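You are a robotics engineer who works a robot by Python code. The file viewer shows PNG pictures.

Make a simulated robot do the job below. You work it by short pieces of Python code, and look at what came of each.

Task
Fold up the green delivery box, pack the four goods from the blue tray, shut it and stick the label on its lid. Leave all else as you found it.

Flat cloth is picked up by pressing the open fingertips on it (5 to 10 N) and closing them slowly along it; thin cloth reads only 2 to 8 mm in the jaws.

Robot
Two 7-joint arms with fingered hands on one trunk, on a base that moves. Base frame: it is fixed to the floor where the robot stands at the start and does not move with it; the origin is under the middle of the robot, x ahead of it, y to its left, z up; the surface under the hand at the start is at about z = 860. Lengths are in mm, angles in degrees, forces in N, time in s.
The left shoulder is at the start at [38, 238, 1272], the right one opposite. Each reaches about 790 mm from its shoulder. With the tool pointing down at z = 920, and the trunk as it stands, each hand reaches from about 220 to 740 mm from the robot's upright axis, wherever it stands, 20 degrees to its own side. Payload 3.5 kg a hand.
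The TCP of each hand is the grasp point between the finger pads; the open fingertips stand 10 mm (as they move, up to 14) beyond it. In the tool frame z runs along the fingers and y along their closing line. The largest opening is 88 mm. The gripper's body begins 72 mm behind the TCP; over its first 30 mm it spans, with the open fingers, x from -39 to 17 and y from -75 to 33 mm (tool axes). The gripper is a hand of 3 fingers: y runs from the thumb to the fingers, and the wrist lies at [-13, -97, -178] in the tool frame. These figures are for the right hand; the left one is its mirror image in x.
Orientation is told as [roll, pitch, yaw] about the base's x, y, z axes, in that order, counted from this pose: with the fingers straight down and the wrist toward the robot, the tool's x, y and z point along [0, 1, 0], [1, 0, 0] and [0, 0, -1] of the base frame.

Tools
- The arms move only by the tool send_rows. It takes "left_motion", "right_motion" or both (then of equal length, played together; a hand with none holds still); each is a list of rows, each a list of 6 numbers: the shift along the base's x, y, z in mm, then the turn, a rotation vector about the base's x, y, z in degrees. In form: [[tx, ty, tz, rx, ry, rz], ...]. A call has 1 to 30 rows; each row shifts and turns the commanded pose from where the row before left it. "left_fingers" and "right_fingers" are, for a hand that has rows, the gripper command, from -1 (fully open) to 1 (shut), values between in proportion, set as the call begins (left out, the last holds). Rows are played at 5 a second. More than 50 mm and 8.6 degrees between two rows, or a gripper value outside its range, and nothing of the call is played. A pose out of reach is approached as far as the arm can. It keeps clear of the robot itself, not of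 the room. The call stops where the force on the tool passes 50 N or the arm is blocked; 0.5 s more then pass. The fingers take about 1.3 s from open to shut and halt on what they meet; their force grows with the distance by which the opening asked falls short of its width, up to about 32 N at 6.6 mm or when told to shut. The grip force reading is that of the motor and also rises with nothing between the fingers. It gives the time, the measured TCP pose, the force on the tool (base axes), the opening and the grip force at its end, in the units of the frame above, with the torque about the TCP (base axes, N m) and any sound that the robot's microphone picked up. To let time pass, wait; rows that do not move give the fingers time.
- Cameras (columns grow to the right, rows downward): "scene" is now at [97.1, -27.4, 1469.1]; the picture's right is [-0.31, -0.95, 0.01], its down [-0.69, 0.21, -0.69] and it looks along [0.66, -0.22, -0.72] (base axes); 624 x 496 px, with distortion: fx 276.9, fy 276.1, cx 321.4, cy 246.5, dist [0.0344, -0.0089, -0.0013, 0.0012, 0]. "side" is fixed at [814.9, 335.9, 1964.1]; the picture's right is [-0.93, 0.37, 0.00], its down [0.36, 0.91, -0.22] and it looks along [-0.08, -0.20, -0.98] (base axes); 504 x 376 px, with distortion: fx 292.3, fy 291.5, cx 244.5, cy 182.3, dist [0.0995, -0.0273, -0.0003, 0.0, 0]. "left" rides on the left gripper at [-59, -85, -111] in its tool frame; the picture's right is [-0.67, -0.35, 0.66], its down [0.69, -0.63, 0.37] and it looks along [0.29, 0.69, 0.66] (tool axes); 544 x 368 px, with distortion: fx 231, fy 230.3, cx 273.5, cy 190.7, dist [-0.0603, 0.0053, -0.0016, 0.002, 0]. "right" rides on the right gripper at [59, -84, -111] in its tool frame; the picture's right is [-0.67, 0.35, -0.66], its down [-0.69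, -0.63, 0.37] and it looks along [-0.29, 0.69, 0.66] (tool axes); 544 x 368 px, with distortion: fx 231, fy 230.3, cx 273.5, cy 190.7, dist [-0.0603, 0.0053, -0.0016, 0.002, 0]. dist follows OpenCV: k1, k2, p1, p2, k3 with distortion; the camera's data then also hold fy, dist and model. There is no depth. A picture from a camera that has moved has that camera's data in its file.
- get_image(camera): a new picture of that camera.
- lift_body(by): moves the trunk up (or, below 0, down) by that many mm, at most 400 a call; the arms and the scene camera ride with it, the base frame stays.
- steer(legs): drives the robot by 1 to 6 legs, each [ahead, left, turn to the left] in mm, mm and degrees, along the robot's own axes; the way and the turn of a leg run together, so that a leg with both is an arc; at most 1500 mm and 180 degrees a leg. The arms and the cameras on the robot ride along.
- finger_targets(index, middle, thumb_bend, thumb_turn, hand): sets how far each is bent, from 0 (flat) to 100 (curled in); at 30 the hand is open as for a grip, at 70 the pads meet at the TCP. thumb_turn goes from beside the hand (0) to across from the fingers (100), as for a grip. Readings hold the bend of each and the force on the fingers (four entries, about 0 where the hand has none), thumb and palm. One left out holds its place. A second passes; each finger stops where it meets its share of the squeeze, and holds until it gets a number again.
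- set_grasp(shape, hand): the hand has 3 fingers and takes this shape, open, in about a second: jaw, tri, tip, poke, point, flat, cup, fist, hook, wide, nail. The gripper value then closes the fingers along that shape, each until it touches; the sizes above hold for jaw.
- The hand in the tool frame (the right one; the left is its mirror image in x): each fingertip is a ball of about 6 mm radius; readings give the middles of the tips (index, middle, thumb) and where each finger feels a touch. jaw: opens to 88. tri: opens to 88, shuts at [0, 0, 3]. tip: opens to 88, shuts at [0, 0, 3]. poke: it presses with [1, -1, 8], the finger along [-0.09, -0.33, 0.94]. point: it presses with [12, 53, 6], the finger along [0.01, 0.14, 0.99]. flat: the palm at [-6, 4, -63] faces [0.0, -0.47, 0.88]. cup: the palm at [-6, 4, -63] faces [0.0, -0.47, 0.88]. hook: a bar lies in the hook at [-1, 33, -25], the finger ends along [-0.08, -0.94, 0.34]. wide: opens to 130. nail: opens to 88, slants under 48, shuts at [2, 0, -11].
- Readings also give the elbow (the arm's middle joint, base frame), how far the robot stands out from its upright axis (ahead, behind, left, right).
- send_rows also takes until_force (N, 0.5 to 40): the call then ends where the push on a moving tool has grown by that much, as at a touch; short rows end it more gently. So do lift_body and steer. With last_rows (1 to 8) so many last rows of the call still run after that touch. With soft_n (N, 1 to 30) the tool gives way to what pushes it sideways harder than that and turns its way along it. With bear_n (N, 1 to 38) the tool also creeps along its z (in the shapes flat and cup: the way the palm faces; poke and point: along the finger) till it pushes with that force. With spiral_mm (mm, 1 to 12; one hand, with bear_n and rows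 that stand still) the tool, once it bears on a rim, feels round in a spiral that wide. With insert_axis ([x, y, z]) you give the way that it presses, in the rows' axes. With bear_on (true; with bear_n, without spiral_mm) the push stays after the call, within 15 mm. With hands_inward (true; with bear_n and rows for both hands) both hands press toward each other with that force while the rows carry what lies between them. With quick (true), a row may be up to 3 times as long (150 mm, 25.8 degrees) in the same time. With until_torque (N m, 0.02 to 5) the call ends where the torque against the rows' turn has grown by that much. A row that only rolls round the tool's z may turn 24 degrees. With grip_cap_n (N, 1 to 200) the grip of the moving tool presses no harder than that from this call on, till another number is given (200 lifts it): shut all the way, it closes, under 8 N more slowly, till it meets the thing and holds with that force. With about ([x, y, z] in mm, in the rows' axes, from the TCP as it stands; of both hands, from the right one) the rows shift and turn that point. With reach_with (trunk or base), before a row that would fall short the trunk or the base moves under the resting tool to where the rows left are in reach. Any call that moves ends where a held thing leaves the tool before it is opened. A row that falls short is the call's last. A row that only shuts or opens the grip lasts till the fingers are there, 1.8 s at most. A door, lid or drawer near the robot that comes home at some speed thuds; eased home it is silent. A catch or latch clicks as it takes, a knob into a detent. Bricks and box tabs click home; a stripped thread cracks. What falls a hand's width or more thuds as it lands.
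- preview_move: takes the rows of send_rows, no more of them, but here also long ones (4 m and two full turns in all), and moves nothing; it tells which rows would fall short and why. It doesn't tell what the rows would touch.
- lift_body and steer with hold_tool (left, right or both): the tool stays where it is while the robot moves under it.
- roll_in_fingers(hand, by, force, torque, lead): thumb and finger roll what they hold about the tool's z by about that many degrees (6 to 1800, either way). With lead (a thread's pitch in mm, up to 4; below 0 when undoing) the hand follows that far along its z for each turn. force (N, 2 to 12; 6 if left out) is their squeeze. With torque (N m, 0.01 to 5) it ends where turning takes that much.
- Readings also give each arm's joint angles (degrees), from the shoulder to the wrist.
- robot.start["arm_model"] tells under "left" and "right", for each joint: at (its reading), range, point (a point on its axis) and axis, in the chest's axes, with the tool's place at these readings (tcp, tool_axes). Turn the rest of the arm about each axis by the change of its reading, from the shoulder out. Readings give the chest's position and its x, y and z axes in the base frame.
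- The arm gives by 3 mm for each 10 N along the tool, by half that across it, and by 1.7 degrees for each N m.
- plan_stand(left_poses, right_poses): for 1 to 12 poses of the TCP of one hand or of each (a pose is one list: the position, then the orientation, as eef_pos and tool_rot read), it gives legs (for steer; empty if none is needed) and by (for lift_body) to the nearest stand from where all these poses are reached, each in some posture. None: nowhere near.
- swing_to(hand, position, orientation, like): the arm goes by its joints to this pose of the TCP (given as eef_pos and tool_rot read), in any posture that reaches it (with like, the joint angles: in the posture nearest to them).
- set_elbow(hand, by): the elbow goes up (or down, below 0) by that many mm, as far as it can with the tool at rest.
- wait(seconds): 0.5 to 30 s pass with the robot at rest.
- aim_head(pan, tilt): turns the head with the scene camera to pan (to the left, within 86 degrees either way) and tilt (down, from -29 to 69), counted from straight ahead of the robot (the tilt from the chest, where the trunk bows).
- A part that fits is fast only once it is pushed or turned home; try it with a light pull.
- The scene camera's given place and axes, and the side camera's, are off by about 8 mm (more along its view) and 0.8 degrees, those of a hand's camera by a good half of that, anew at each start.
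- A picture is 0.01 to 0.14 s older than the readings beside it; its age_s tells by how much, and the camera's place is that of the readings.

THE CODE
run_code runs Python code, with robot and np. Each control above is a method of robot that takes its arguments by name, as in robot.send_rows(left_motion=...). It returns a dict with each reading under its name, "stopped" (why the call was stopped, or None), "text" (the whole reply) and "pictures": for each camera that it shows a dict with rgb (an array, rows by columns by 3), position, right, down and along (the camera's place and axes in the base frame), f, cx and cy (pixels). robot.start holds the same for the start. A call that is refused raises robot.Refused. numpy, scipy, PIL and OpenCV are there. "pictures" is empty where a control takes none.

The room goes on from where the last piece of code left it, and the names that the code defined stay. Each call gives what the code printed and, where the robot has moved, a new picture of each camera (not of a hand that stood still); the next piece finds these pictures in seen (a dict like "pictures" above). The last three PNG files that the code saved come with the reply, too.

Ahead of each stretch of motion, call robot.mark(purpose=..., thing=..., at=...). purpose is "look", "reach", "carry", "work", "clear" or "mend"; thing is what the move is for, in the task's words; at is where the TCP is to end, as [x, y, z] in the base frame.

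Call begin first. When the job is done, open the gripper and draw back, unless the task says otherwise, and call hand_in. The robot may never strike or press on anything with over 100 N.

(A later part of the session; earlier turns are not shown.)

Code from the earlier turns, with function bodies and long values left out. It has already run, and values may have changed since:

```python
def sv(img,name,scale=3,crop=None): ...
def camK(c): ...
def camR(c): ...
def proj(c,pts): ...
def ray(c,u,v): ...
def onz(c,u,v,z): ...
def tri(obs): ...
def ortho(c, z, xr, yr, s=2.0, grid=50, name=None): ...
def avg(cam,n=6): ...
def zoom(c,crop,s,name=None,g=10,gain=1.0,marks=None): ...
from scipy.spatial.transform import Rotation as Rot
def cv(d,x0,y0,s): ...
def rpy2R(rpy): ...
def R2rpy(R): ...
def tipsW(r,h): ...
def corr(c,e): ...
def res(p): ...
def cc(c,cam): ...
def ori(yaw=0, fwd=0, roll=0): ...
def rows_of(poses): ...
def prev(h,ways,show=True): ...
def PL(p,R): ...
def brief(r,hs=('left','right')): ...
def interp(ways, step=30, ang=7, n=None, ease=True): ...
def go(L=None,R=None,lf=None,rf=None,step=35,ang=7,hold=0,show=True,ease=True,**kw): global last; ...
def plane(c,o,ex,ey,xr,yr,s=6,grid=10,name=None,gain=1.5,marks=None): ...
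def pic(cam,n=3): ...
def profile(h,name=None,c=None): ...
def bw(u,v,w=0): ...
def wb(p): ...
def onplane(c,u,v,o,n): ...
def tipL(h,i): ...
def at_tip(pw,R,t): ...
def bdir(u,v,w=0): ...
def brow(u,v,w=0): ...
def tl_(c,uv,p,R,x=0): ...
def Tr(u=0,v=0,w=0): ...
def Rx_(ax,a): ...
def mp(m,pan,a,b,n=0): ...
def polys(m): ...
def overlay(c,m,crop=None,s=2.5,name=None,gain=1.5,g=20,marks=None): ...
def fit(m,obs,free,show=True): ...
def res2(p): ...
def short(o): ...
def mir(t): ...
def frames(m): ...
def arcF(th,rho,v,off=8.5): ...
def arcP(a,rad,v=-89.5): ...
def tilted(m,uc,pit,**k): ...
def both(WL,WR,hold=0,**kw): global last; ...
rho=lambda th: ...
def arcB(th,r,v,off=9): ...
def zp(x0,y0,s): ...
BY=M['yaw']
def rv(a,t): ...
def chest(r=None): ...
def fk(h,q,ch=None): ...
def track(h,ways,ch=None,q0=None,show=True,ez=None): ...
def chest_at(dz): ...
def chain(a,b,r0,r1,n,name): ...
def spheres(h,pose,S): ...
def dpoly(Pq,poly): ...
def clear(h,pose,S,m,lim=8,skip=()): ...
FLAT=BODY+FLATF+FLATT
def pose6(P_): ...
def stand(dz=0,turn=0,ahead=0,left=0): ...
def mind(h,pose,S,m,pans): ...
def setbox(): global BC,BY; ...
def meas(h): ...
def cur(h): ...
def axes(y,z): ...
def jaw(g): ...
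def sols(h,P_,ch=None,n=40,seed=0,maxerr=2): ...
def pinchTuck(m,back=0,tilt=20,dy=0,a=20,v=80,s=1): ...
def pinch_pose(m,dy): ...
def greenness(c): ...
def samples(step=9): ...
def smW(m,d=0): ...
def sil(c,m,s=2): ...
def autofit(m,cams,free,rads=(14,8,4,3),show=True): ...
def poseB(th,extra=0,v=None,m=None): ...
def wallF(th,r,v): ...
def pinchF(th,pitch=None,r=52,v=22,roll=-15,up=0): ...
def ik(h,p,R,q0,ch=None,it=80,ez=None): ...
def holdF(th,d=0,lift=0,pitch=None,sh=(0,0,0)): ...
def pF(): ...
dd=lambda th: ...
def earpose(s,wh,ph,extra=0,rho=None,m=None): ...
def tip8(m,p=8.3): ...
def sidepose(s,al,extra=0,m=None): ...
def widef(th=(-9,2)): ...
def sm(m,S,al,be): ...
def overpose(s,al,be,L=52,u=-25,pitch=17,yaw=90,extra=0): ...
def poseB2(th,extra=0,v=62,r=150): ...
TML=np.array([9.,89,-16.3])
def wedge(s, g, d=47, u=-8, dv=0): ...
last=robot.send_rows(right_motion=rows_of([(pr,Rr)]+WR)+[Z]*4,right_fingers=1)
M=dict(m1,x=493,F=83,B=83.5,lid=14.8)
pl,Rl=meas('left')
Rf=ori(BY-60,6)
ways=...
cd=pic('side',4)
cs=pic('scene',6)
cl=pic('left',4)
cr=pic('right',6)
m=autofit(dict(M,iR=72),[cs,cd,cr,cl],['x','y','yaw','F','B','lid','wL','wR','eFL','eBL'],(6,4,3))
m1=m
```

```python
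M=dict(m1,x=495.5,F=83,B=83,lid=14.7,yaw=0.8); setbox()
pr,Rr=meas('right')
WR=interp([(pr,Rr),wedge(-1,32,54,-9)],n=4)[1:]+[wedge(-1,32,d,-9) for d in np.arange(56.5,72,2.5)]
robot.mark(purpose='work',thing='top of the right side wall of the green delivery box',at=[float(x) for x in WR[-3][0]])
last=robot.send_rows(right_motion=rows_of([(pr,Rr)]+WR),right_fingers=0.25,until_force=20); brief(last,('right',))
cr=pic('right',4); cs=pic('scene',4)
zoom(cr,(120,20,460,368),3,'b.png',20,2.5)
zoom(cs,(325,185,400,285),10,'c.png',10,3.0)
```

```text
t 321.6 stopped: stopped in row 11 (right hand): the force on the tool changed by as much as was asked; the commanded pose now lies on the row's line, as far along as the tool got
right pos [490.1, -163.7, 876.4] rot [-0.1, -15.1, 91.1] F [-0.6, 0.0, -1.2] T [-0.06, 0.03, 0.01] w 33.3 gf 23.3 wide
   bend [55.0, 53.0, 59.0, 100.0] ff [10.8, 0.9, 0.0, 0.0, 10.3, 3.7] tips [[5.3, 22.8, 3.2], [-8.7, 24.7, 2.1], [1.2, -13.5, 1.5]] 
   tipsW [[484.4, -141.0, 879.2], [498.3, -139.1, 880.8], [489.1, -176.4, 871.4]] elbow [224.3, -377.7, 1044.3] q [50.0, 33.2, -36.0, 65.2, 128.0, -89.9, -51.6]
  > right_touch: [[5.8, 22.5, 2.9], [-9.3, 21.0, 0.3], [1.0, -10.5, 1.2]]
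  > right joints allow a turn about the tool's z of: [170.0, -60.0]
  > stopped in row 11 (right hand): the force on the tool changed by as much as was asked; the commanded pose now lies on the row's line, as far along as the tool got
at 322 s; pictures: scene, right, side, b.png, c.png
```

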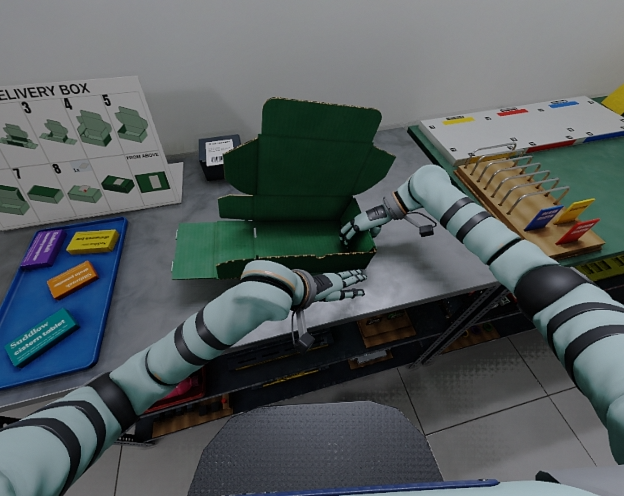

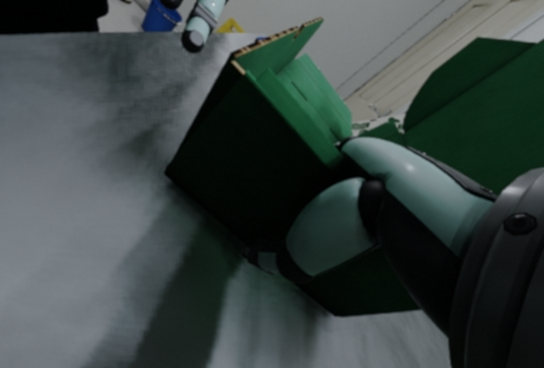

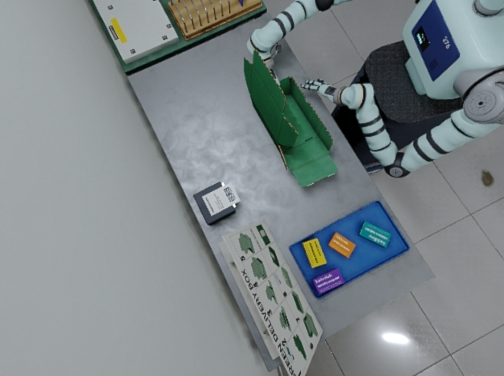

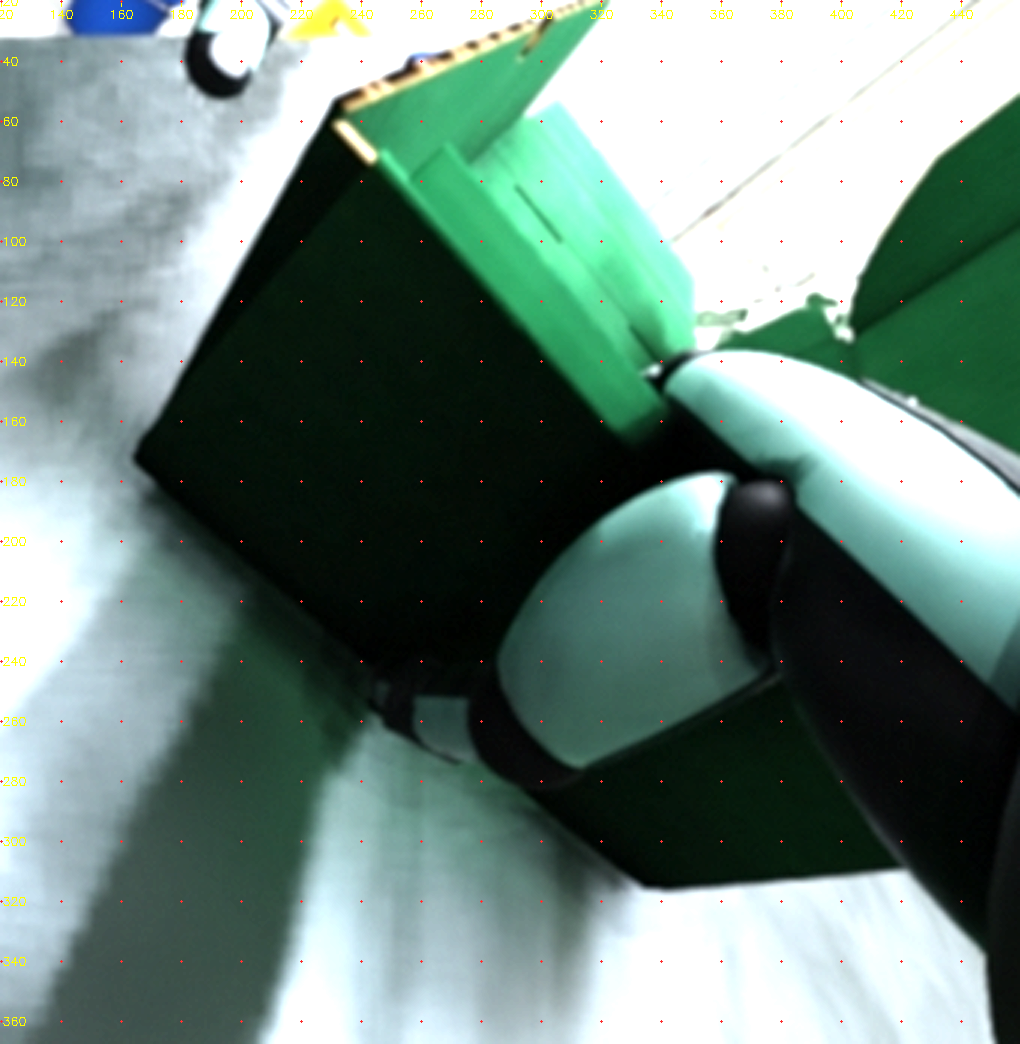

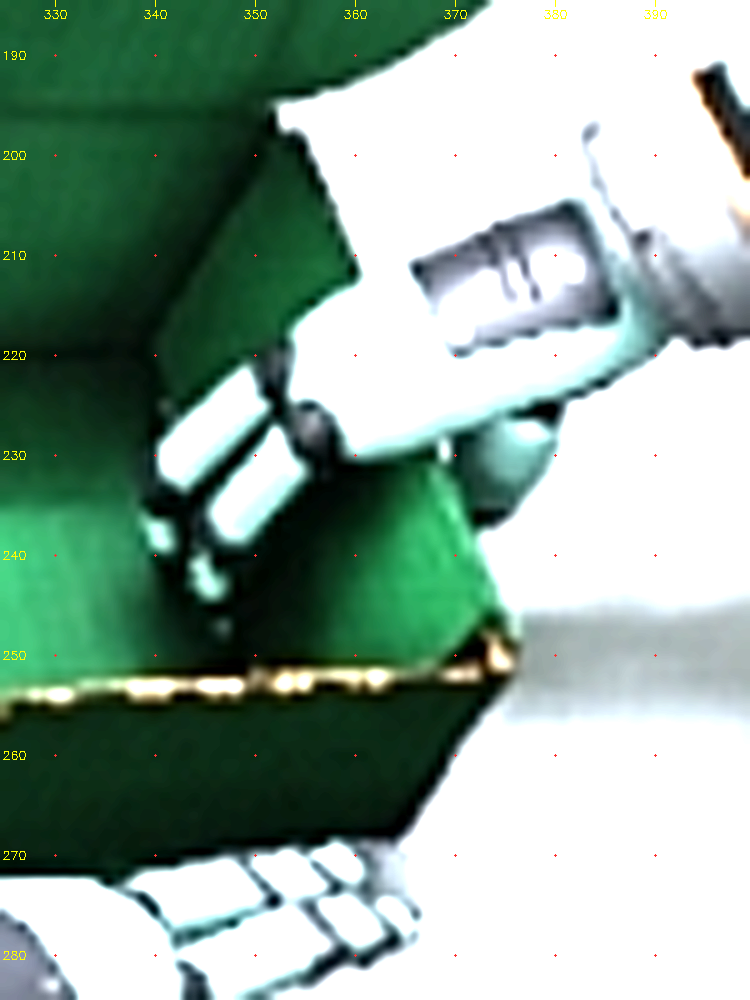

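```python
print(last['text'])
cd=pic('side',4); cs=pic('scene',4); cl=pic('left',4); cr=pic('right',4)
m=dict(M,x=500,y=-50,rol=8,z=880,iR=72)
m=autofit(m,[cs,cd,cr],['x','y','z','yaw','rol','pit','F','B','lid','wL','wR','oL'],(16,10,6,4,3))
overlay(cs,m,(160,80,420,320),4,'a.png',2.0)
overlay(cr,m,(120,10,460,368),3,'b.png',2.5)
overlay(cd,m,(220,30,360,200),6,'c.png',1.6)
m1=m
```

```text
clock: 321.6
left_eef_pos: [335.4, -75.9, 897.4]
left_tool_rot: [-0.1, -5.8, -60.0]
left_ft_force: [0.6, 0.4, 0.4]
left_torque: [-0.03, -0.02, 0.0]
left_gripper_width: 80.4
left_gripper_force: 0.1
left_shape: flat
left_bend: [1.0, 1.0, 32.0, 0.0]
left_finger forces: [0.0, 0.1, 0.0, 0.0, 0.1, 0.0]
left_fingertips: [[-9.0, 80.7, -20.3], [9.1, 85.4, -11.9], [-34.0, 47.9, -40.4]]
left_joint angles: [29.0, 17.6, -46.0, 122.1, 51.7, -94.3, 42.3]
left_elbow: [210.6, 274.5, 940.6]
right_eef_pos: [490.1, -163.7, 876.4]
right_tool_rot: [-0.1, -15.1, 91.1]
right_ft_force: [-0.6, 0.0, -1.2]
right_torque: [-0.06, 0.03, 0.01]
right_gripper_width: 33.3
right_gripper_force: 23.3
right_shape: wide
right_bend: [55.0, 53.0, 59.0, 100.0]
right_finger forces: [10.8, 0.9, 0.0, 0.0, 10.3, 3.7]
right_fingertips: [[5.3, 22.8, 3.2], [-8.7, 24.7, 2.1], [1.2, -13.5, 1.5]]
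right_touch: [[5.8, 22.5, 2.9], [-9.3, 21.0, 0.3], [1.0, -10.5, 1.2]]
right_joint angles: [50.0, 33.2, -36.0, 65.2, 128.0, -89.9, -51.6]
right_elbow: [224.3, -377.7, 1044.3]
right joints allow a turn about the tool's z of: [170.0, -60.0]
trunk travel left (down, up): [-278.0, 176.0]
robot x, y, heading: [-12.2, 0.9, -6.5]
stands out: [608.0, 242.0, 367.0, 430.0]
chest position: [-14.6, 2.6, 1202.0]
chest axes: [[0.9898, -0.1129, -0.0873], [0.1134, 0.9936, 0.0006], [0.0867, -0.0105, 0.9962]]
head pan, tilt: [-3.0, 48.1]
stopped in row 11 (right hand): the force on the tool changed by as much as was asked; the commanded pose now lies on the row's line, as far along as the tool got
{'x': 495.3, 'y': -51.1, 'z': 892.6, 'yaw': 2.6, 'rol': 11.1, 'pit': 0.2, 'F': 86.5, 'B': 77.7, 'lid': 20.4, 'wL': 24.1, 'wR': 5.5, 'oL': 0.5} n 627 med 0.62
at 322 s; pictures: a.png, b.png, c.png
```

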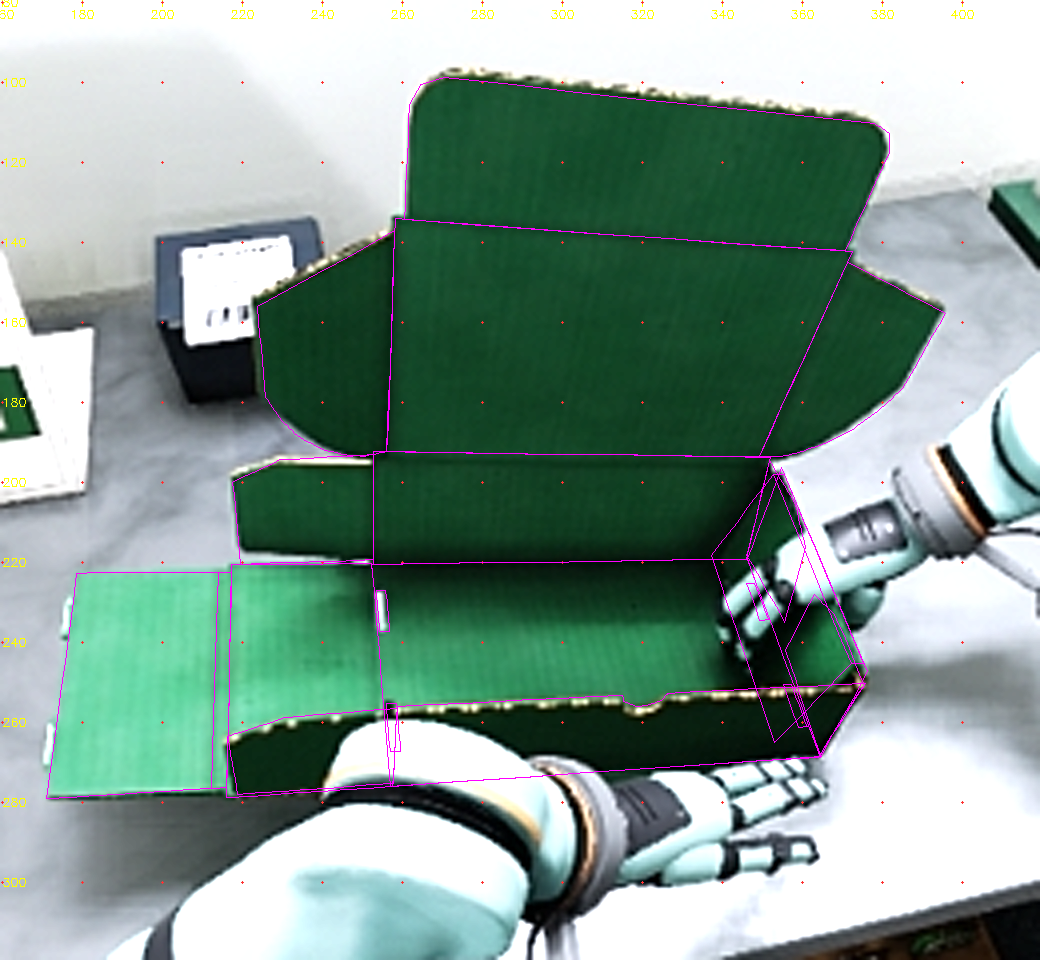

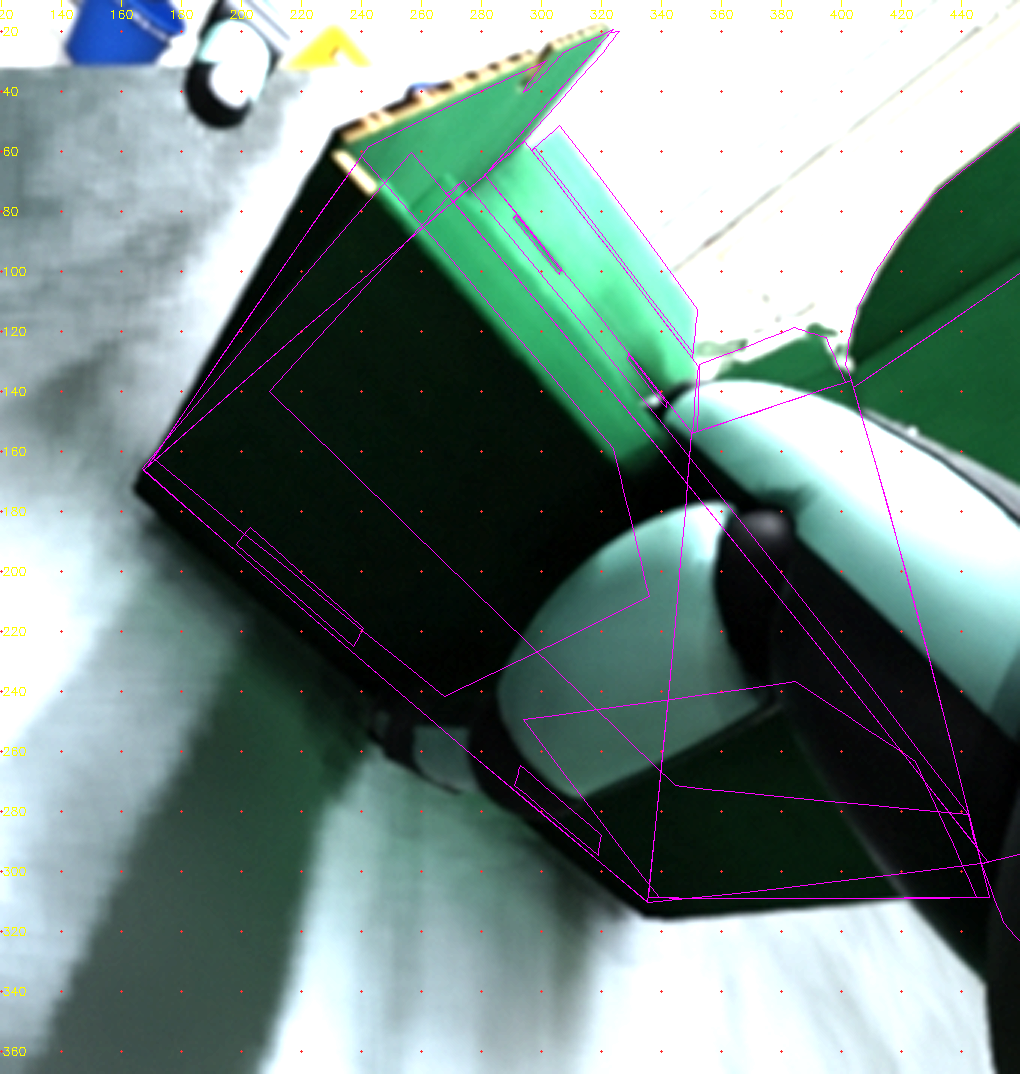

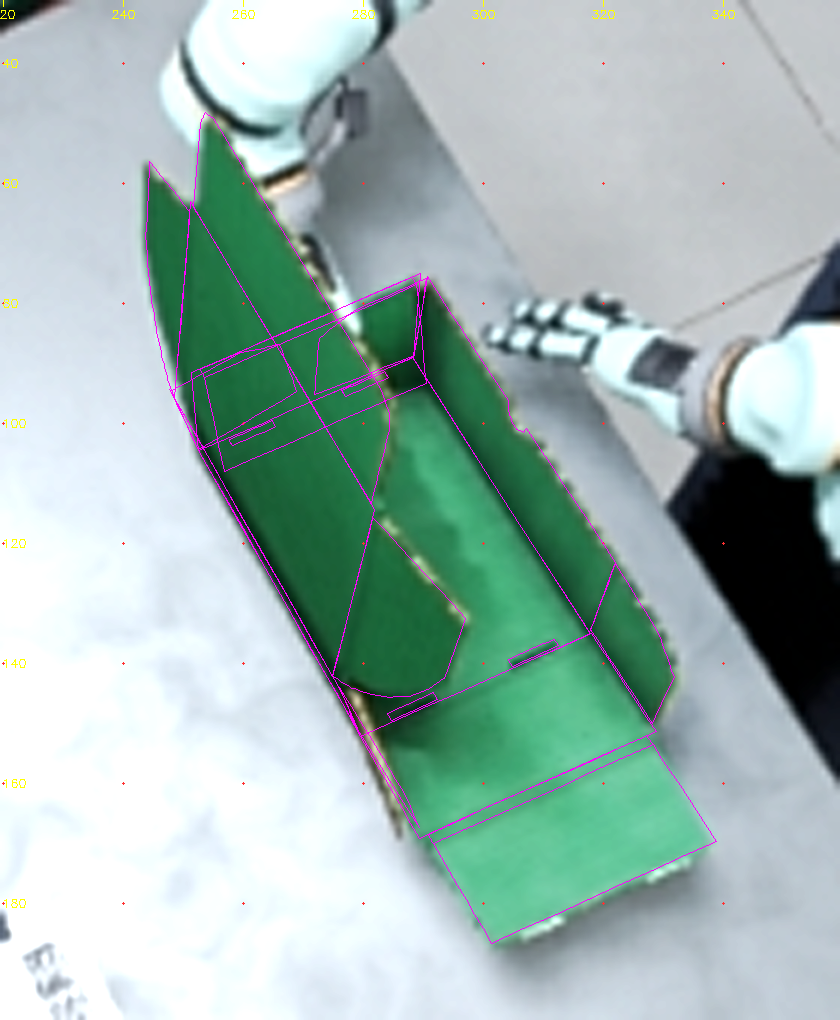

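```python
print(cr.keys())
pr,Rr=meas('right')
def camat(p,rpy):
    R=rpy2R(rpy); c=dict(cr); T=R@Rr.T
    c['position']=np.array(p)+T@(np.array(cr['position'])-pr)
    for k in('right','down','along'): c[k]=T@np.array(cr[k])
    return c
def ang(c,yaw,rol,p0,pts):
    Rb=Rot.from_euler('xz',[rol,yaw],degrees=True).as_matrix()
    Q=[np.array(onplane(c,q,np.array(p0,float),Rb[:,1])).ravel()@Rb for q in pts]
    return np.round([q-Q[0] for q in Q[1:]],1)
try:
    print(ang(camat([474.9,-170.3,913],[-.5,-5,94.5]),3.7,0,[480,-199,905],[(132,223),(177,169),(163,145),(298,351),(383,353)]))
    print(ang(camat([476.2,-171.2,914.5],[-.4,-5.1,94.7]),7.5,0,[479.5,-197.3,908],[(139,220),(187,163),(173,140),(302,332),(385,326)]))
    print(ang(camat([479.2,-180.6,907.5],[0,-3.7,96.8]),0.4,0,[481,-194.6,905],[(153,198),(203,138),(193,117),(298,339),(393,339)]))
    print(ang(camat([484.4,-182.5,890.9],[.1,-12,90.3]),1,0,[485,-189,888],[(156,186),(228,101),(216,83),(318,318),(413,298)]))
    print(ang(cr,2.6,11,[489,-173.5,872],[(164,172),(245,75),(231,53),(335,315),(421,308)]))
except Exception as e: print(e)
```

```text
dict_keys(['position', 'right', 'down', 'along', 'f', 'cx', 'cy', 'fy', 'dist', 'model', 'age_s', 'rgb'])
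onplane() missing 1 required positional argument: 'n'
at 322 s; pictures: none, as the robot has not moved
```

```python
def ang(c,yaw,rol,p0,pts):
    Rb=Rot.from_euler('xz',[rol,yaw],degrees=True).as_matrix()
    Q=[np.array(onplane(c,q[0],q[1],np.array(p0,float),Rb[:,1])).ravel()@Rb for q in pts]
    D=[(q-Q[0])[[0,2]] for q in Q[1:]]
    a=lambda d:np.degrees(np.arctan2(d[0],d[1]))
    return np.round(D,1).tolist(),'front-outer %.1f'%(a(D[0])-a(D[1])),'outer %.1f'%a(D[0]),'back %.1f'%a(D[3]-D[2]),'bottom %.1f'%a(D[2])
print(ang(camat([474.9,-170.3,913],[-.5,-5,94.5]),3.7,0,[480,-199,905],[(132,223),(177,169),(163,145),(298,351),(383,353)]))
print(ang(camat([476.2,-171.2,914.5],[-.4,-5.1,94.7]),7.5,0,[479.5,-197.3,908],[(139,220),(187,163),(173,140),(302,332),(385,326)]))
print(ang(camat([479.2,-180.6,907.5],[0,-3.7,96.8]),0.4,0,[481,-194.6,905],[(153,198),(203,138),(193,117),(298,339),(393,339)]))
print(ang(camat([484.4,-182.5,890.9],[.1,-12,90.3]),1,0,[485,-189,888],[(156,186),(228,101),(216,83),(318,318),(413,298)]))
print(ang(cr,2.6,11,[489,-173.5,872],[(164,172),(245,75),(231,53),(335,315),(421,308)]))
cr=pic('right',8)
zoom(cr,(210,30,330,150),9,'a.png',10,2.2)
zoom(cr,(300,230,440,340),8,'b.png',10,7)
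```

```text
([[-1.4, 69.3], [-11.7, 74.3], [162.8, 0.6], [165.7, 71.8]], 'front-outer 7.8', 'outer -1.1', 'back 2.3', 'bottom 89.8')
([[-1.7, 66.1], [-11.2, 70.6], [146.6, 2.6], [146.2, 70.5]], 'front-outer 7.5', 'outer -1.5', 'back -0.3', 'bottom 89.0')
([[-1.0, 73.4], [-10.6, 77.4], [159.5, 2.6], [161.3, 81.2]], 'front-outer 7.1', 'outer -0.7', 'back 1.3', 'bottom 89.1')
([[-1.1, 73.9], [-9.7, 75.6], [159.4, 0.7], [165.1, 75.2]], 'front-outer 6.5', 'outer -0.8', 'back 4.4', 'bottom 89.7')
([[-0.4, 74.9], [-8.5, 76.5], [160.1, 0.5], [162.6, 62.7]], 'front-outer 6.0', 'outer -0.3', 'back 2.3', 'bottom 89.8')
at 322 s; pictures: a.png, b.png
```

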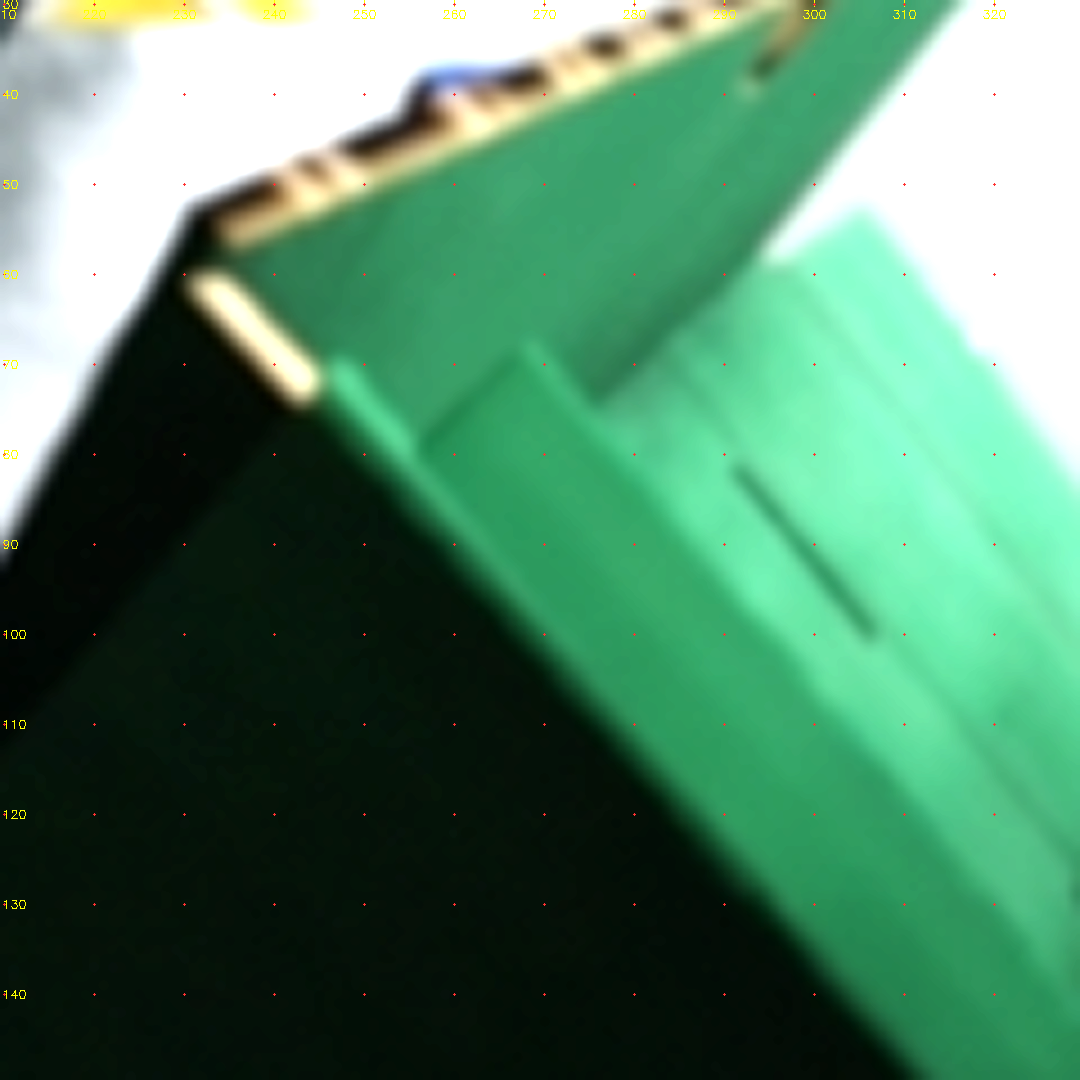

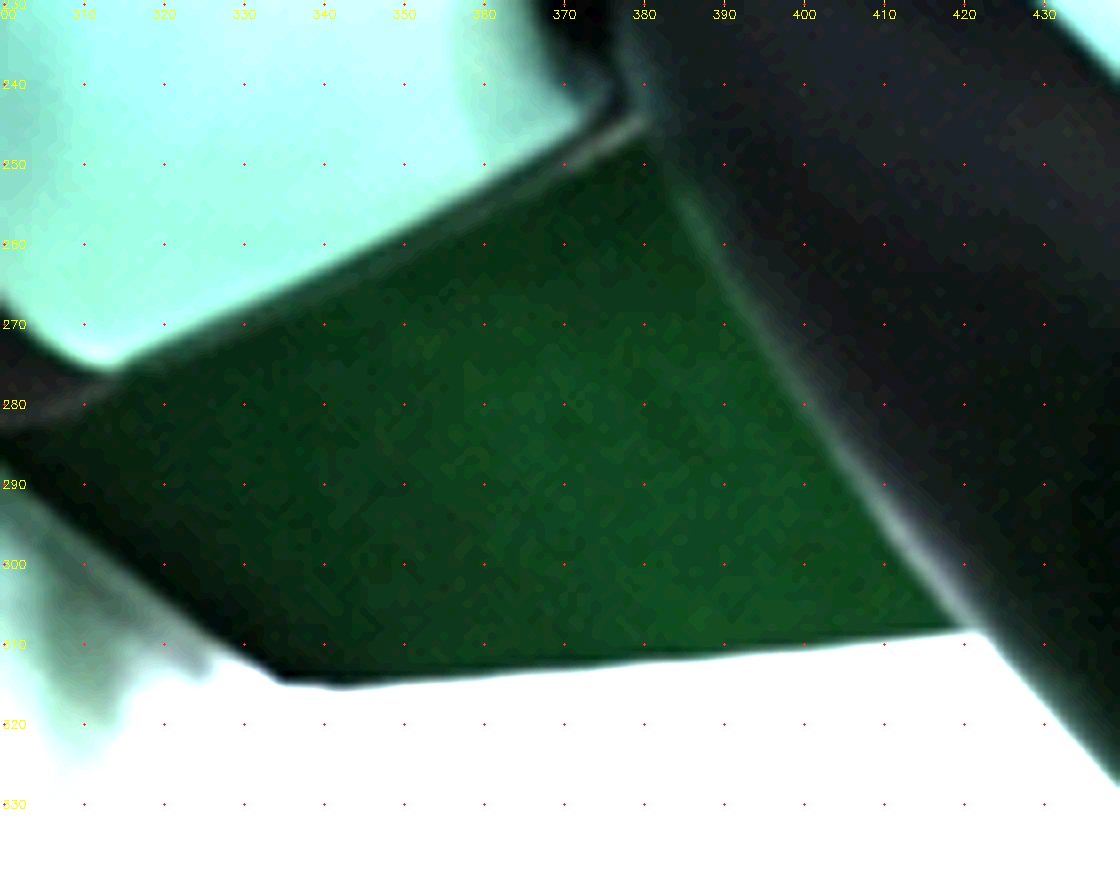

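```python
pr,Rr=meas('right')
E=np.array([490.,-172,866]); T=rv(np.array([np.cos(np.radians(2.6)),np.sin(np.radians(2.6)),0]),np.radians(-11))
P1=(np.array([490.,-176,858.5])+T@(pr-E),T@Rr); print(P1[0])
robot.mark(purpose='mend',thing='green delivery box (tipped in the grip): set it flat',at=[float(x) for x in P1[0]])
WR=interp([(pr,Rr),P1],n=5)[1:]
last=robot.send_rows(right_motion=rows_of([(pr,Rr)]+WR)); brief(last)
cd=pic('side',4); cs=pic('scene',4); cl=pic('left',4); cr=pic('right',4)
m=dict(m1,y=-53,rol=0,z=863,pit=0)
m=autofit(m,[cs,cd,cr],['x','y','z','yaw','rol','pit','F','B','lid','wL','wR','oL'],(10,6,4,3))
overlay(cs,m,(160,80,420,320),4,'a.png',2.0)
m1=m
```

```text
[ 490.  -165.9  867.1]
t 323.5 stopped: None
left pos [334.7, -76.1, 897.5] rot [-0.1, -5.9, -60.0] F [0.3, -0.2, 1.2] T [0.01, -0.01, -0.01] w 80.4 gf 0.0 flat
   bend [1.0, 1.0, 32.0, 0.0] ff [0.0, 0.0, 0.1, 0.0, 0.0, 0.0] tips [[-9.0, 80.7, -20.3], [9.1, 85.4, -11.9], [-34.0, 47.9, -40.4]] 
   tipsW [[366.0, -148.3, 926.0], [384.5, -144.0, 918.1], [327.1, -130.7, 942.7]] elbow [210.6, 274.5, 940.6] q [29.0, 17.6, -46.0, 121.9, 51.7, -94.2, 42.2]
right pos [487.3, -166.8, 871.2] rot [-0.6, -4.4, 91.1] F [-0.5, 0.2, 7.3] T [-0.13, 0.06, 0.02] w 33.0 gf 0.9 wide
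   bend [56.0, 55.0, 57.0, 100.0] ff [0.7, 0.3, 0.1, 0.1, 7.5, 0.9] tips [[4.6, 22.1, 3.6], [-9.4, 23.5, 2.9], [0.3, -18.9, 2.7]] 
   tipsW [[482.3, -144.6, 869.3], [496.3, -143.0, 870.2], [487.4, -185.4, 867.1]] elbow [233.4, -379.9, 1053.9] q [52.5, 34.5, -41.1, 69.7, 119.3, -88.5, -44.5]
  > right_touch: [[4.8, 18.3, 0.4], -, [1.2, -19.5, 8.1]]
  > right joints allow a turn about the tool's z of: [190.0, -70.0]
{'x': 494.0, 'y': -55.5, 'z': 863.6, 'yaw': 2.7, 'rol': -0.4, 'pit': -0.1, 'F': 87.1, 'B': 78.6, 'lid': 19.1, 'wL': 22.2, 'wR': 2.2, 'oL': 1.3} n 570 med 0.53
at 323 s; pictures: scene, right, side, a.png
```

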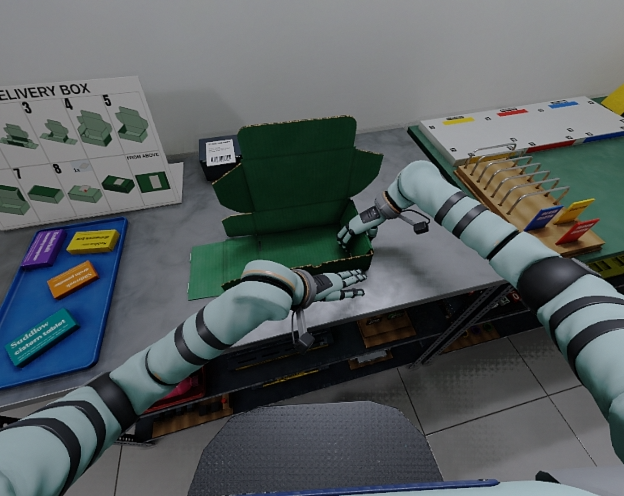

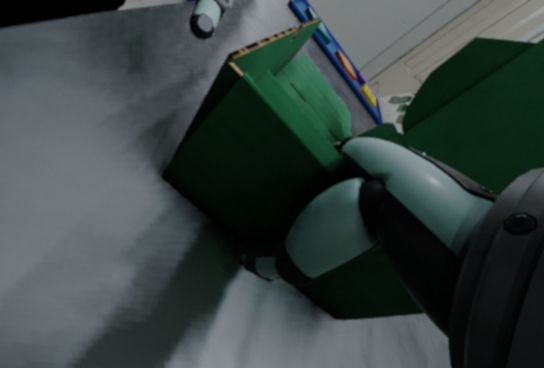

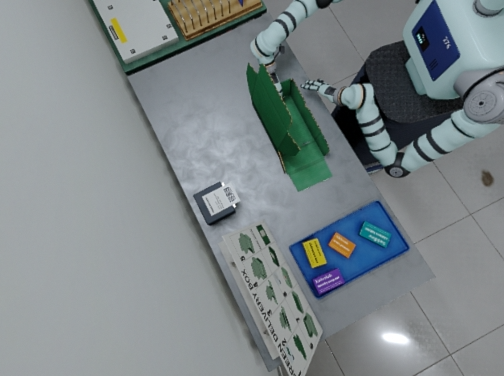

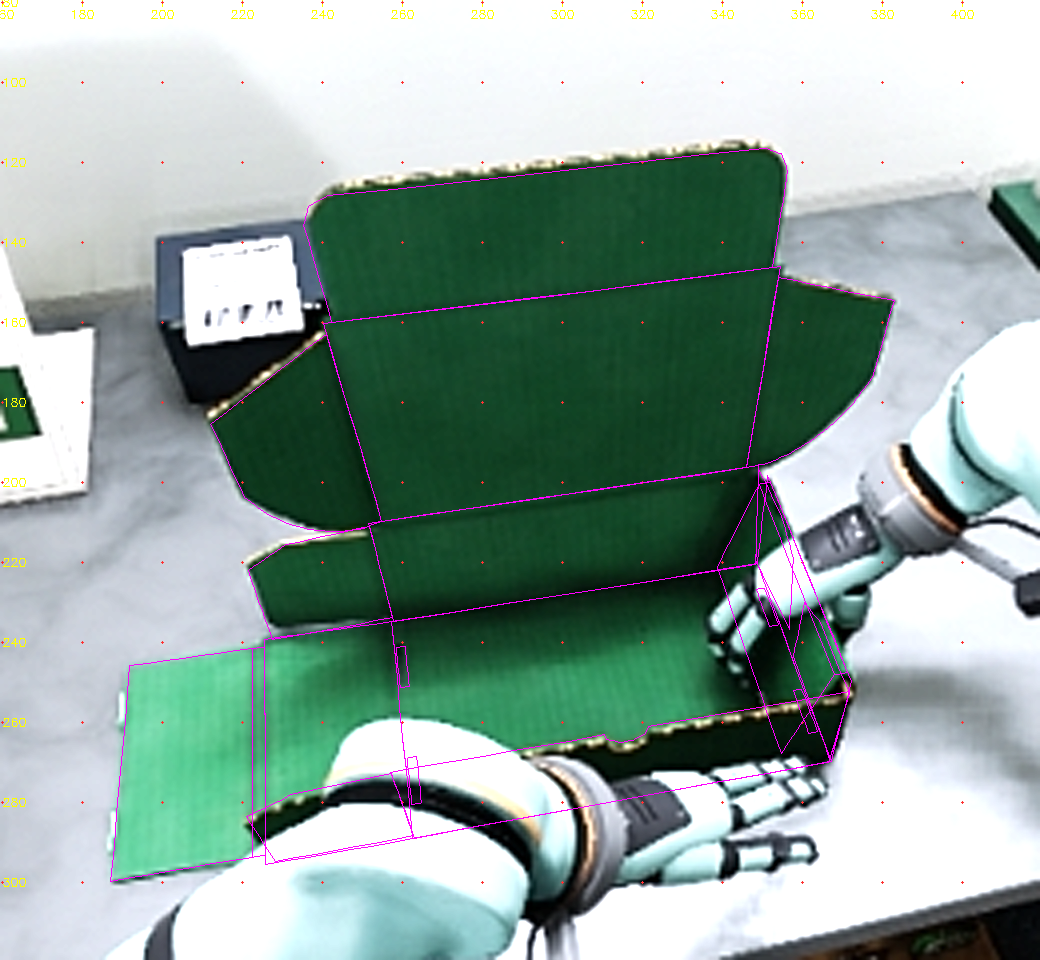

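```python
M=dict(m1,z=863,rol=0,pit=0,F=86,B=81,lid=16.7,oL=0,x=494.5); setbox()
pr,Rr=meas('right'); pl,Rl=meas('left')
P1=wedge(-1,16,57,-6); print(P1[0])
WR=interp([(pr,Rr),(pr+[0,1,4],Rr),P1],n=4)[1:]
WL=interp([(pl,Rl),(pl+[18,0,4],Rl)],n=4)[1:]
robot.mark(purpose='work',thing='right inner wall of the green delivery box',at=[float(x) for x in P1[0]])
last=robot.send_rows(right_motion=rows_of([cur('right')]+WR),left_motion=rows_of([(pl,Rl)]+WL),right_fingers=0.2); brief(last)
cr=pic('right',4); cs=pic('scene',4)
zoom(cr,(120,20,460,368),3,'b.png',20,2.5)
zoom(cs,(320,185,395,285),10,'c.png',10,3.0)
```

```text
[ 493.8 -167.7  881.1]
t 324.8 stopped: None
left pos [355.2, -76.8, 901.6] rot [-0.1, -5.8, -60.0] F [0.1, 0.4, 0.6] T [0.0, -0.01, 0.01] w 80.4 gf 0.1 flat
   bend [1.0, 1.0, 32.0, 0.0] ff [0.0, 0.0, 0.0, 0.0, 0.1, 0.0] tips [[-9.0, 80.7, -20.3], [9.1, 85.4, -11.9], [-34.0, 47.9, -40.4]] 
   tipsW [[386.6, -149.0, 930.0], [405.0, -144.8, 922.1], [347.6, -131.5, 946.7]] elbow [217.3, 275.4, 948.9] q [31.3, 17.8, -44.3, 119.4, 53.8, -93.2, 40.8]
right pos [494.9, -166.8, 881.1] rot [0.4, -8.3, 92.8] F [-0.1, 1.2, 0.7] T [0.0, 0.03, -0.03] w 57.6 gf 8.7 wide
   bend [41.0, 44.0, 45.0, 99.0] ff [0.5, 0.1, 0.1, 0.0, 0.2, 0.1] tips [[4.6, 38.6, 3.2], [-9.7, 34.8, 3.4], [-0.9, -37.1, 1.6]] 
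   tipsW [[488.4, -128.4, 883.5], [502.9, -131.4, 882.7], [497.6, -203.2, 874.2]] elbow [237.8, -373.8, 1057.5] q [54.0, 33.2, -39.5, 64.6, 124.9, -92.1, -47.8]
  > right_touch: [[5.7, 34.9, -6.7], -, -]
  > left joints allow a turn about the tool's z of: [280.0, -50.0]
  > right joints allow a turn about the tool's z of: [170.0, -50.0]
at 325 s; pictures: scene, right, left, side, b.png, c.png
```

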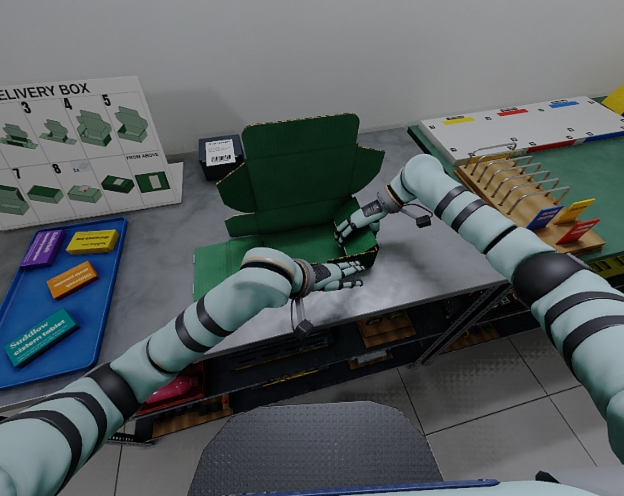

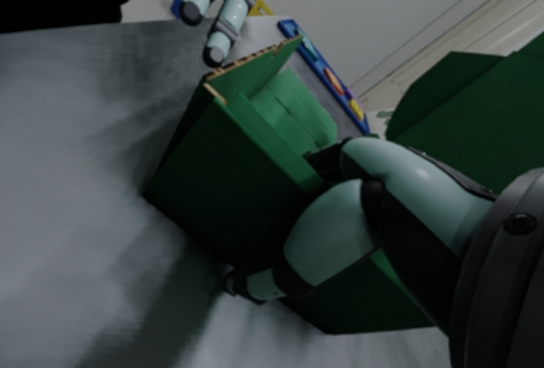

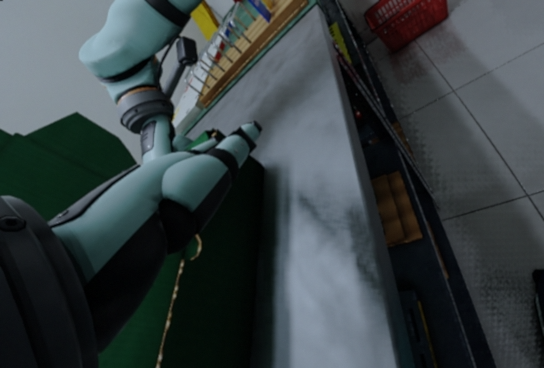

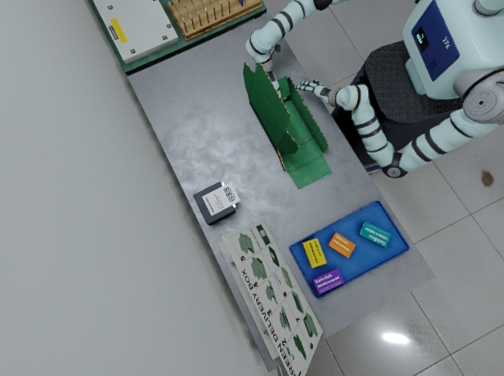

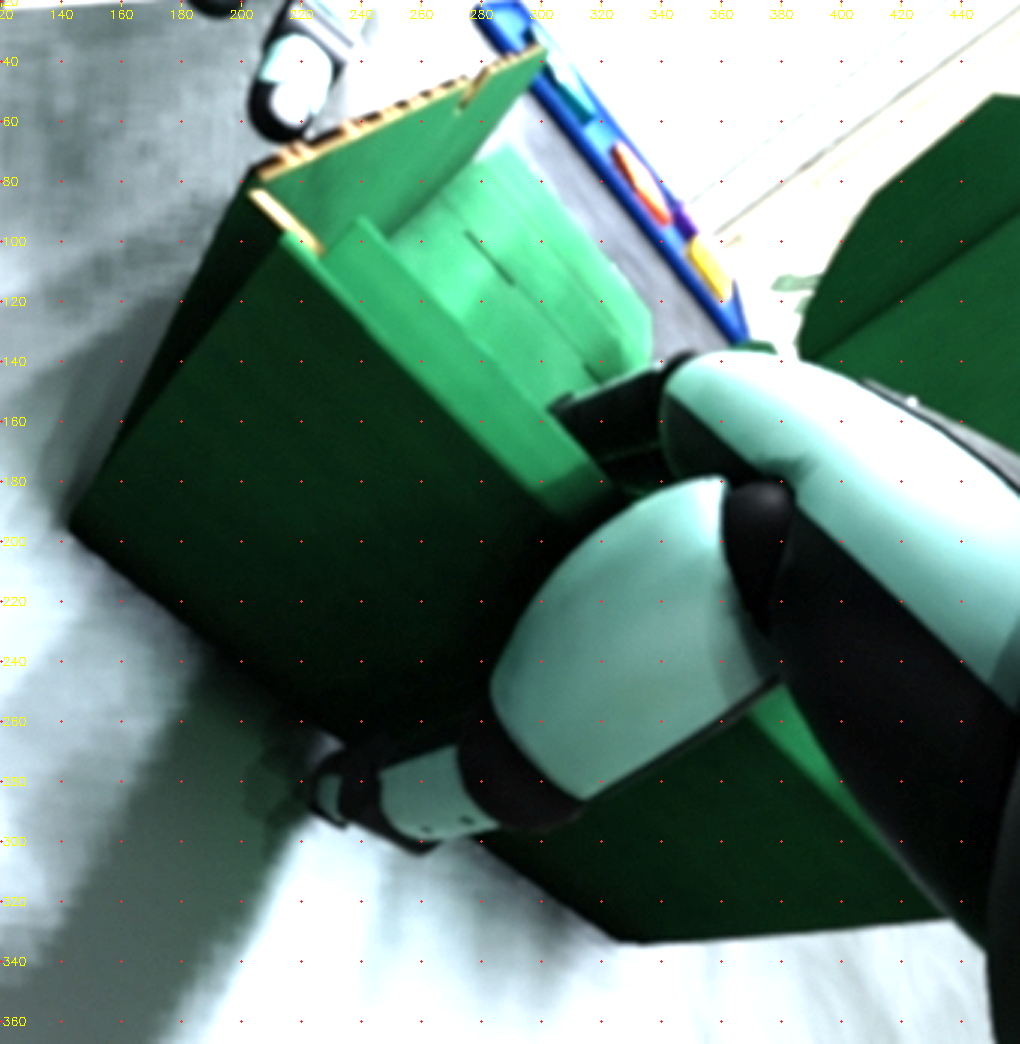

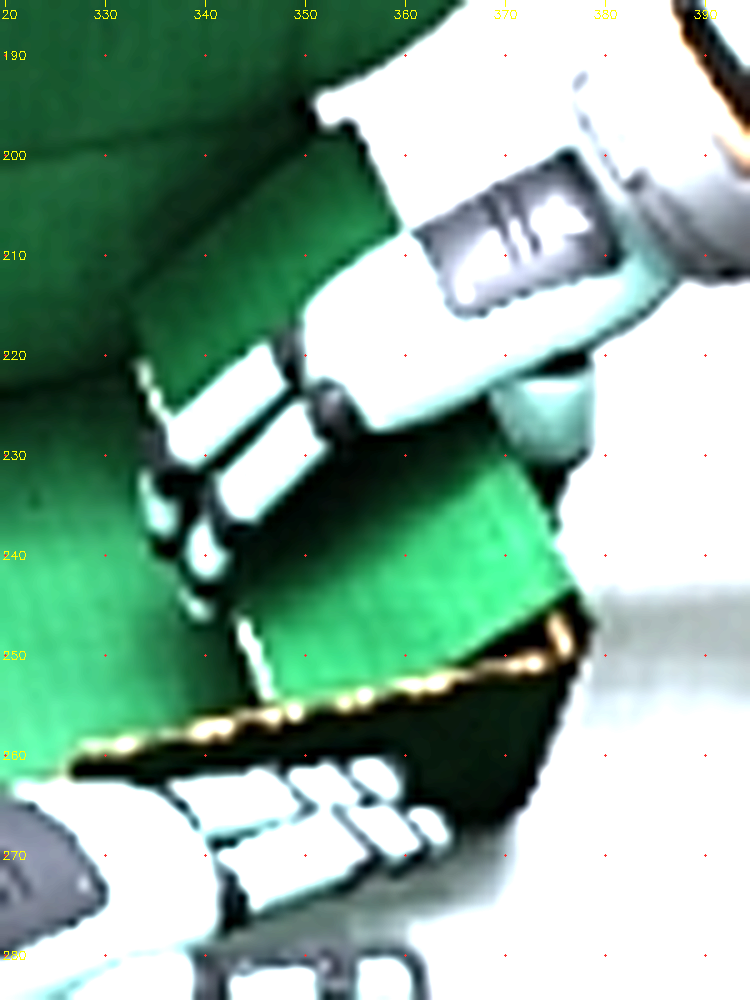

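```python
cd=pic('side',4); cs=pic('scene',4); cl=pic('left',4); cr=pic('right',4)
m=dict(M,x=498,y=-60,oR=87,sR=70,iR=65)
m=autofit(m,[cs,cd,cr,cl],['x','y','yaw','F','B','lid','wL','wR'],(10,6,4,3))
overlay(cs,m,(320,185,395,285),10,'a.png',2.5,10)
overlay(cr,m,(120,10,460,368),3,'b.png',2.5)
m1=m
print(ang(cr,m['yaw'],0,[495,-187,880],[(142,196),(214,98),(203,77),(326,333),(436,325)]))
```

```text
{'x': 498.0, 'y': -65.8, 'yaw': 4.6, 'F': 85.9, 'B': 78.4, 'lid': 19.0, 'wL': 25.3, 'wR': 0.8} n 646 med 0.73
([[-2.0, 75.9], [-9.1, 78.6], [161.7, 2.5], [171.1, 77.1]], 'front-outer 5.0', 'outer -1.5', 'back 7.2', 'bottom 89.1')
at 325 s; pictures: a.png, b.png
```

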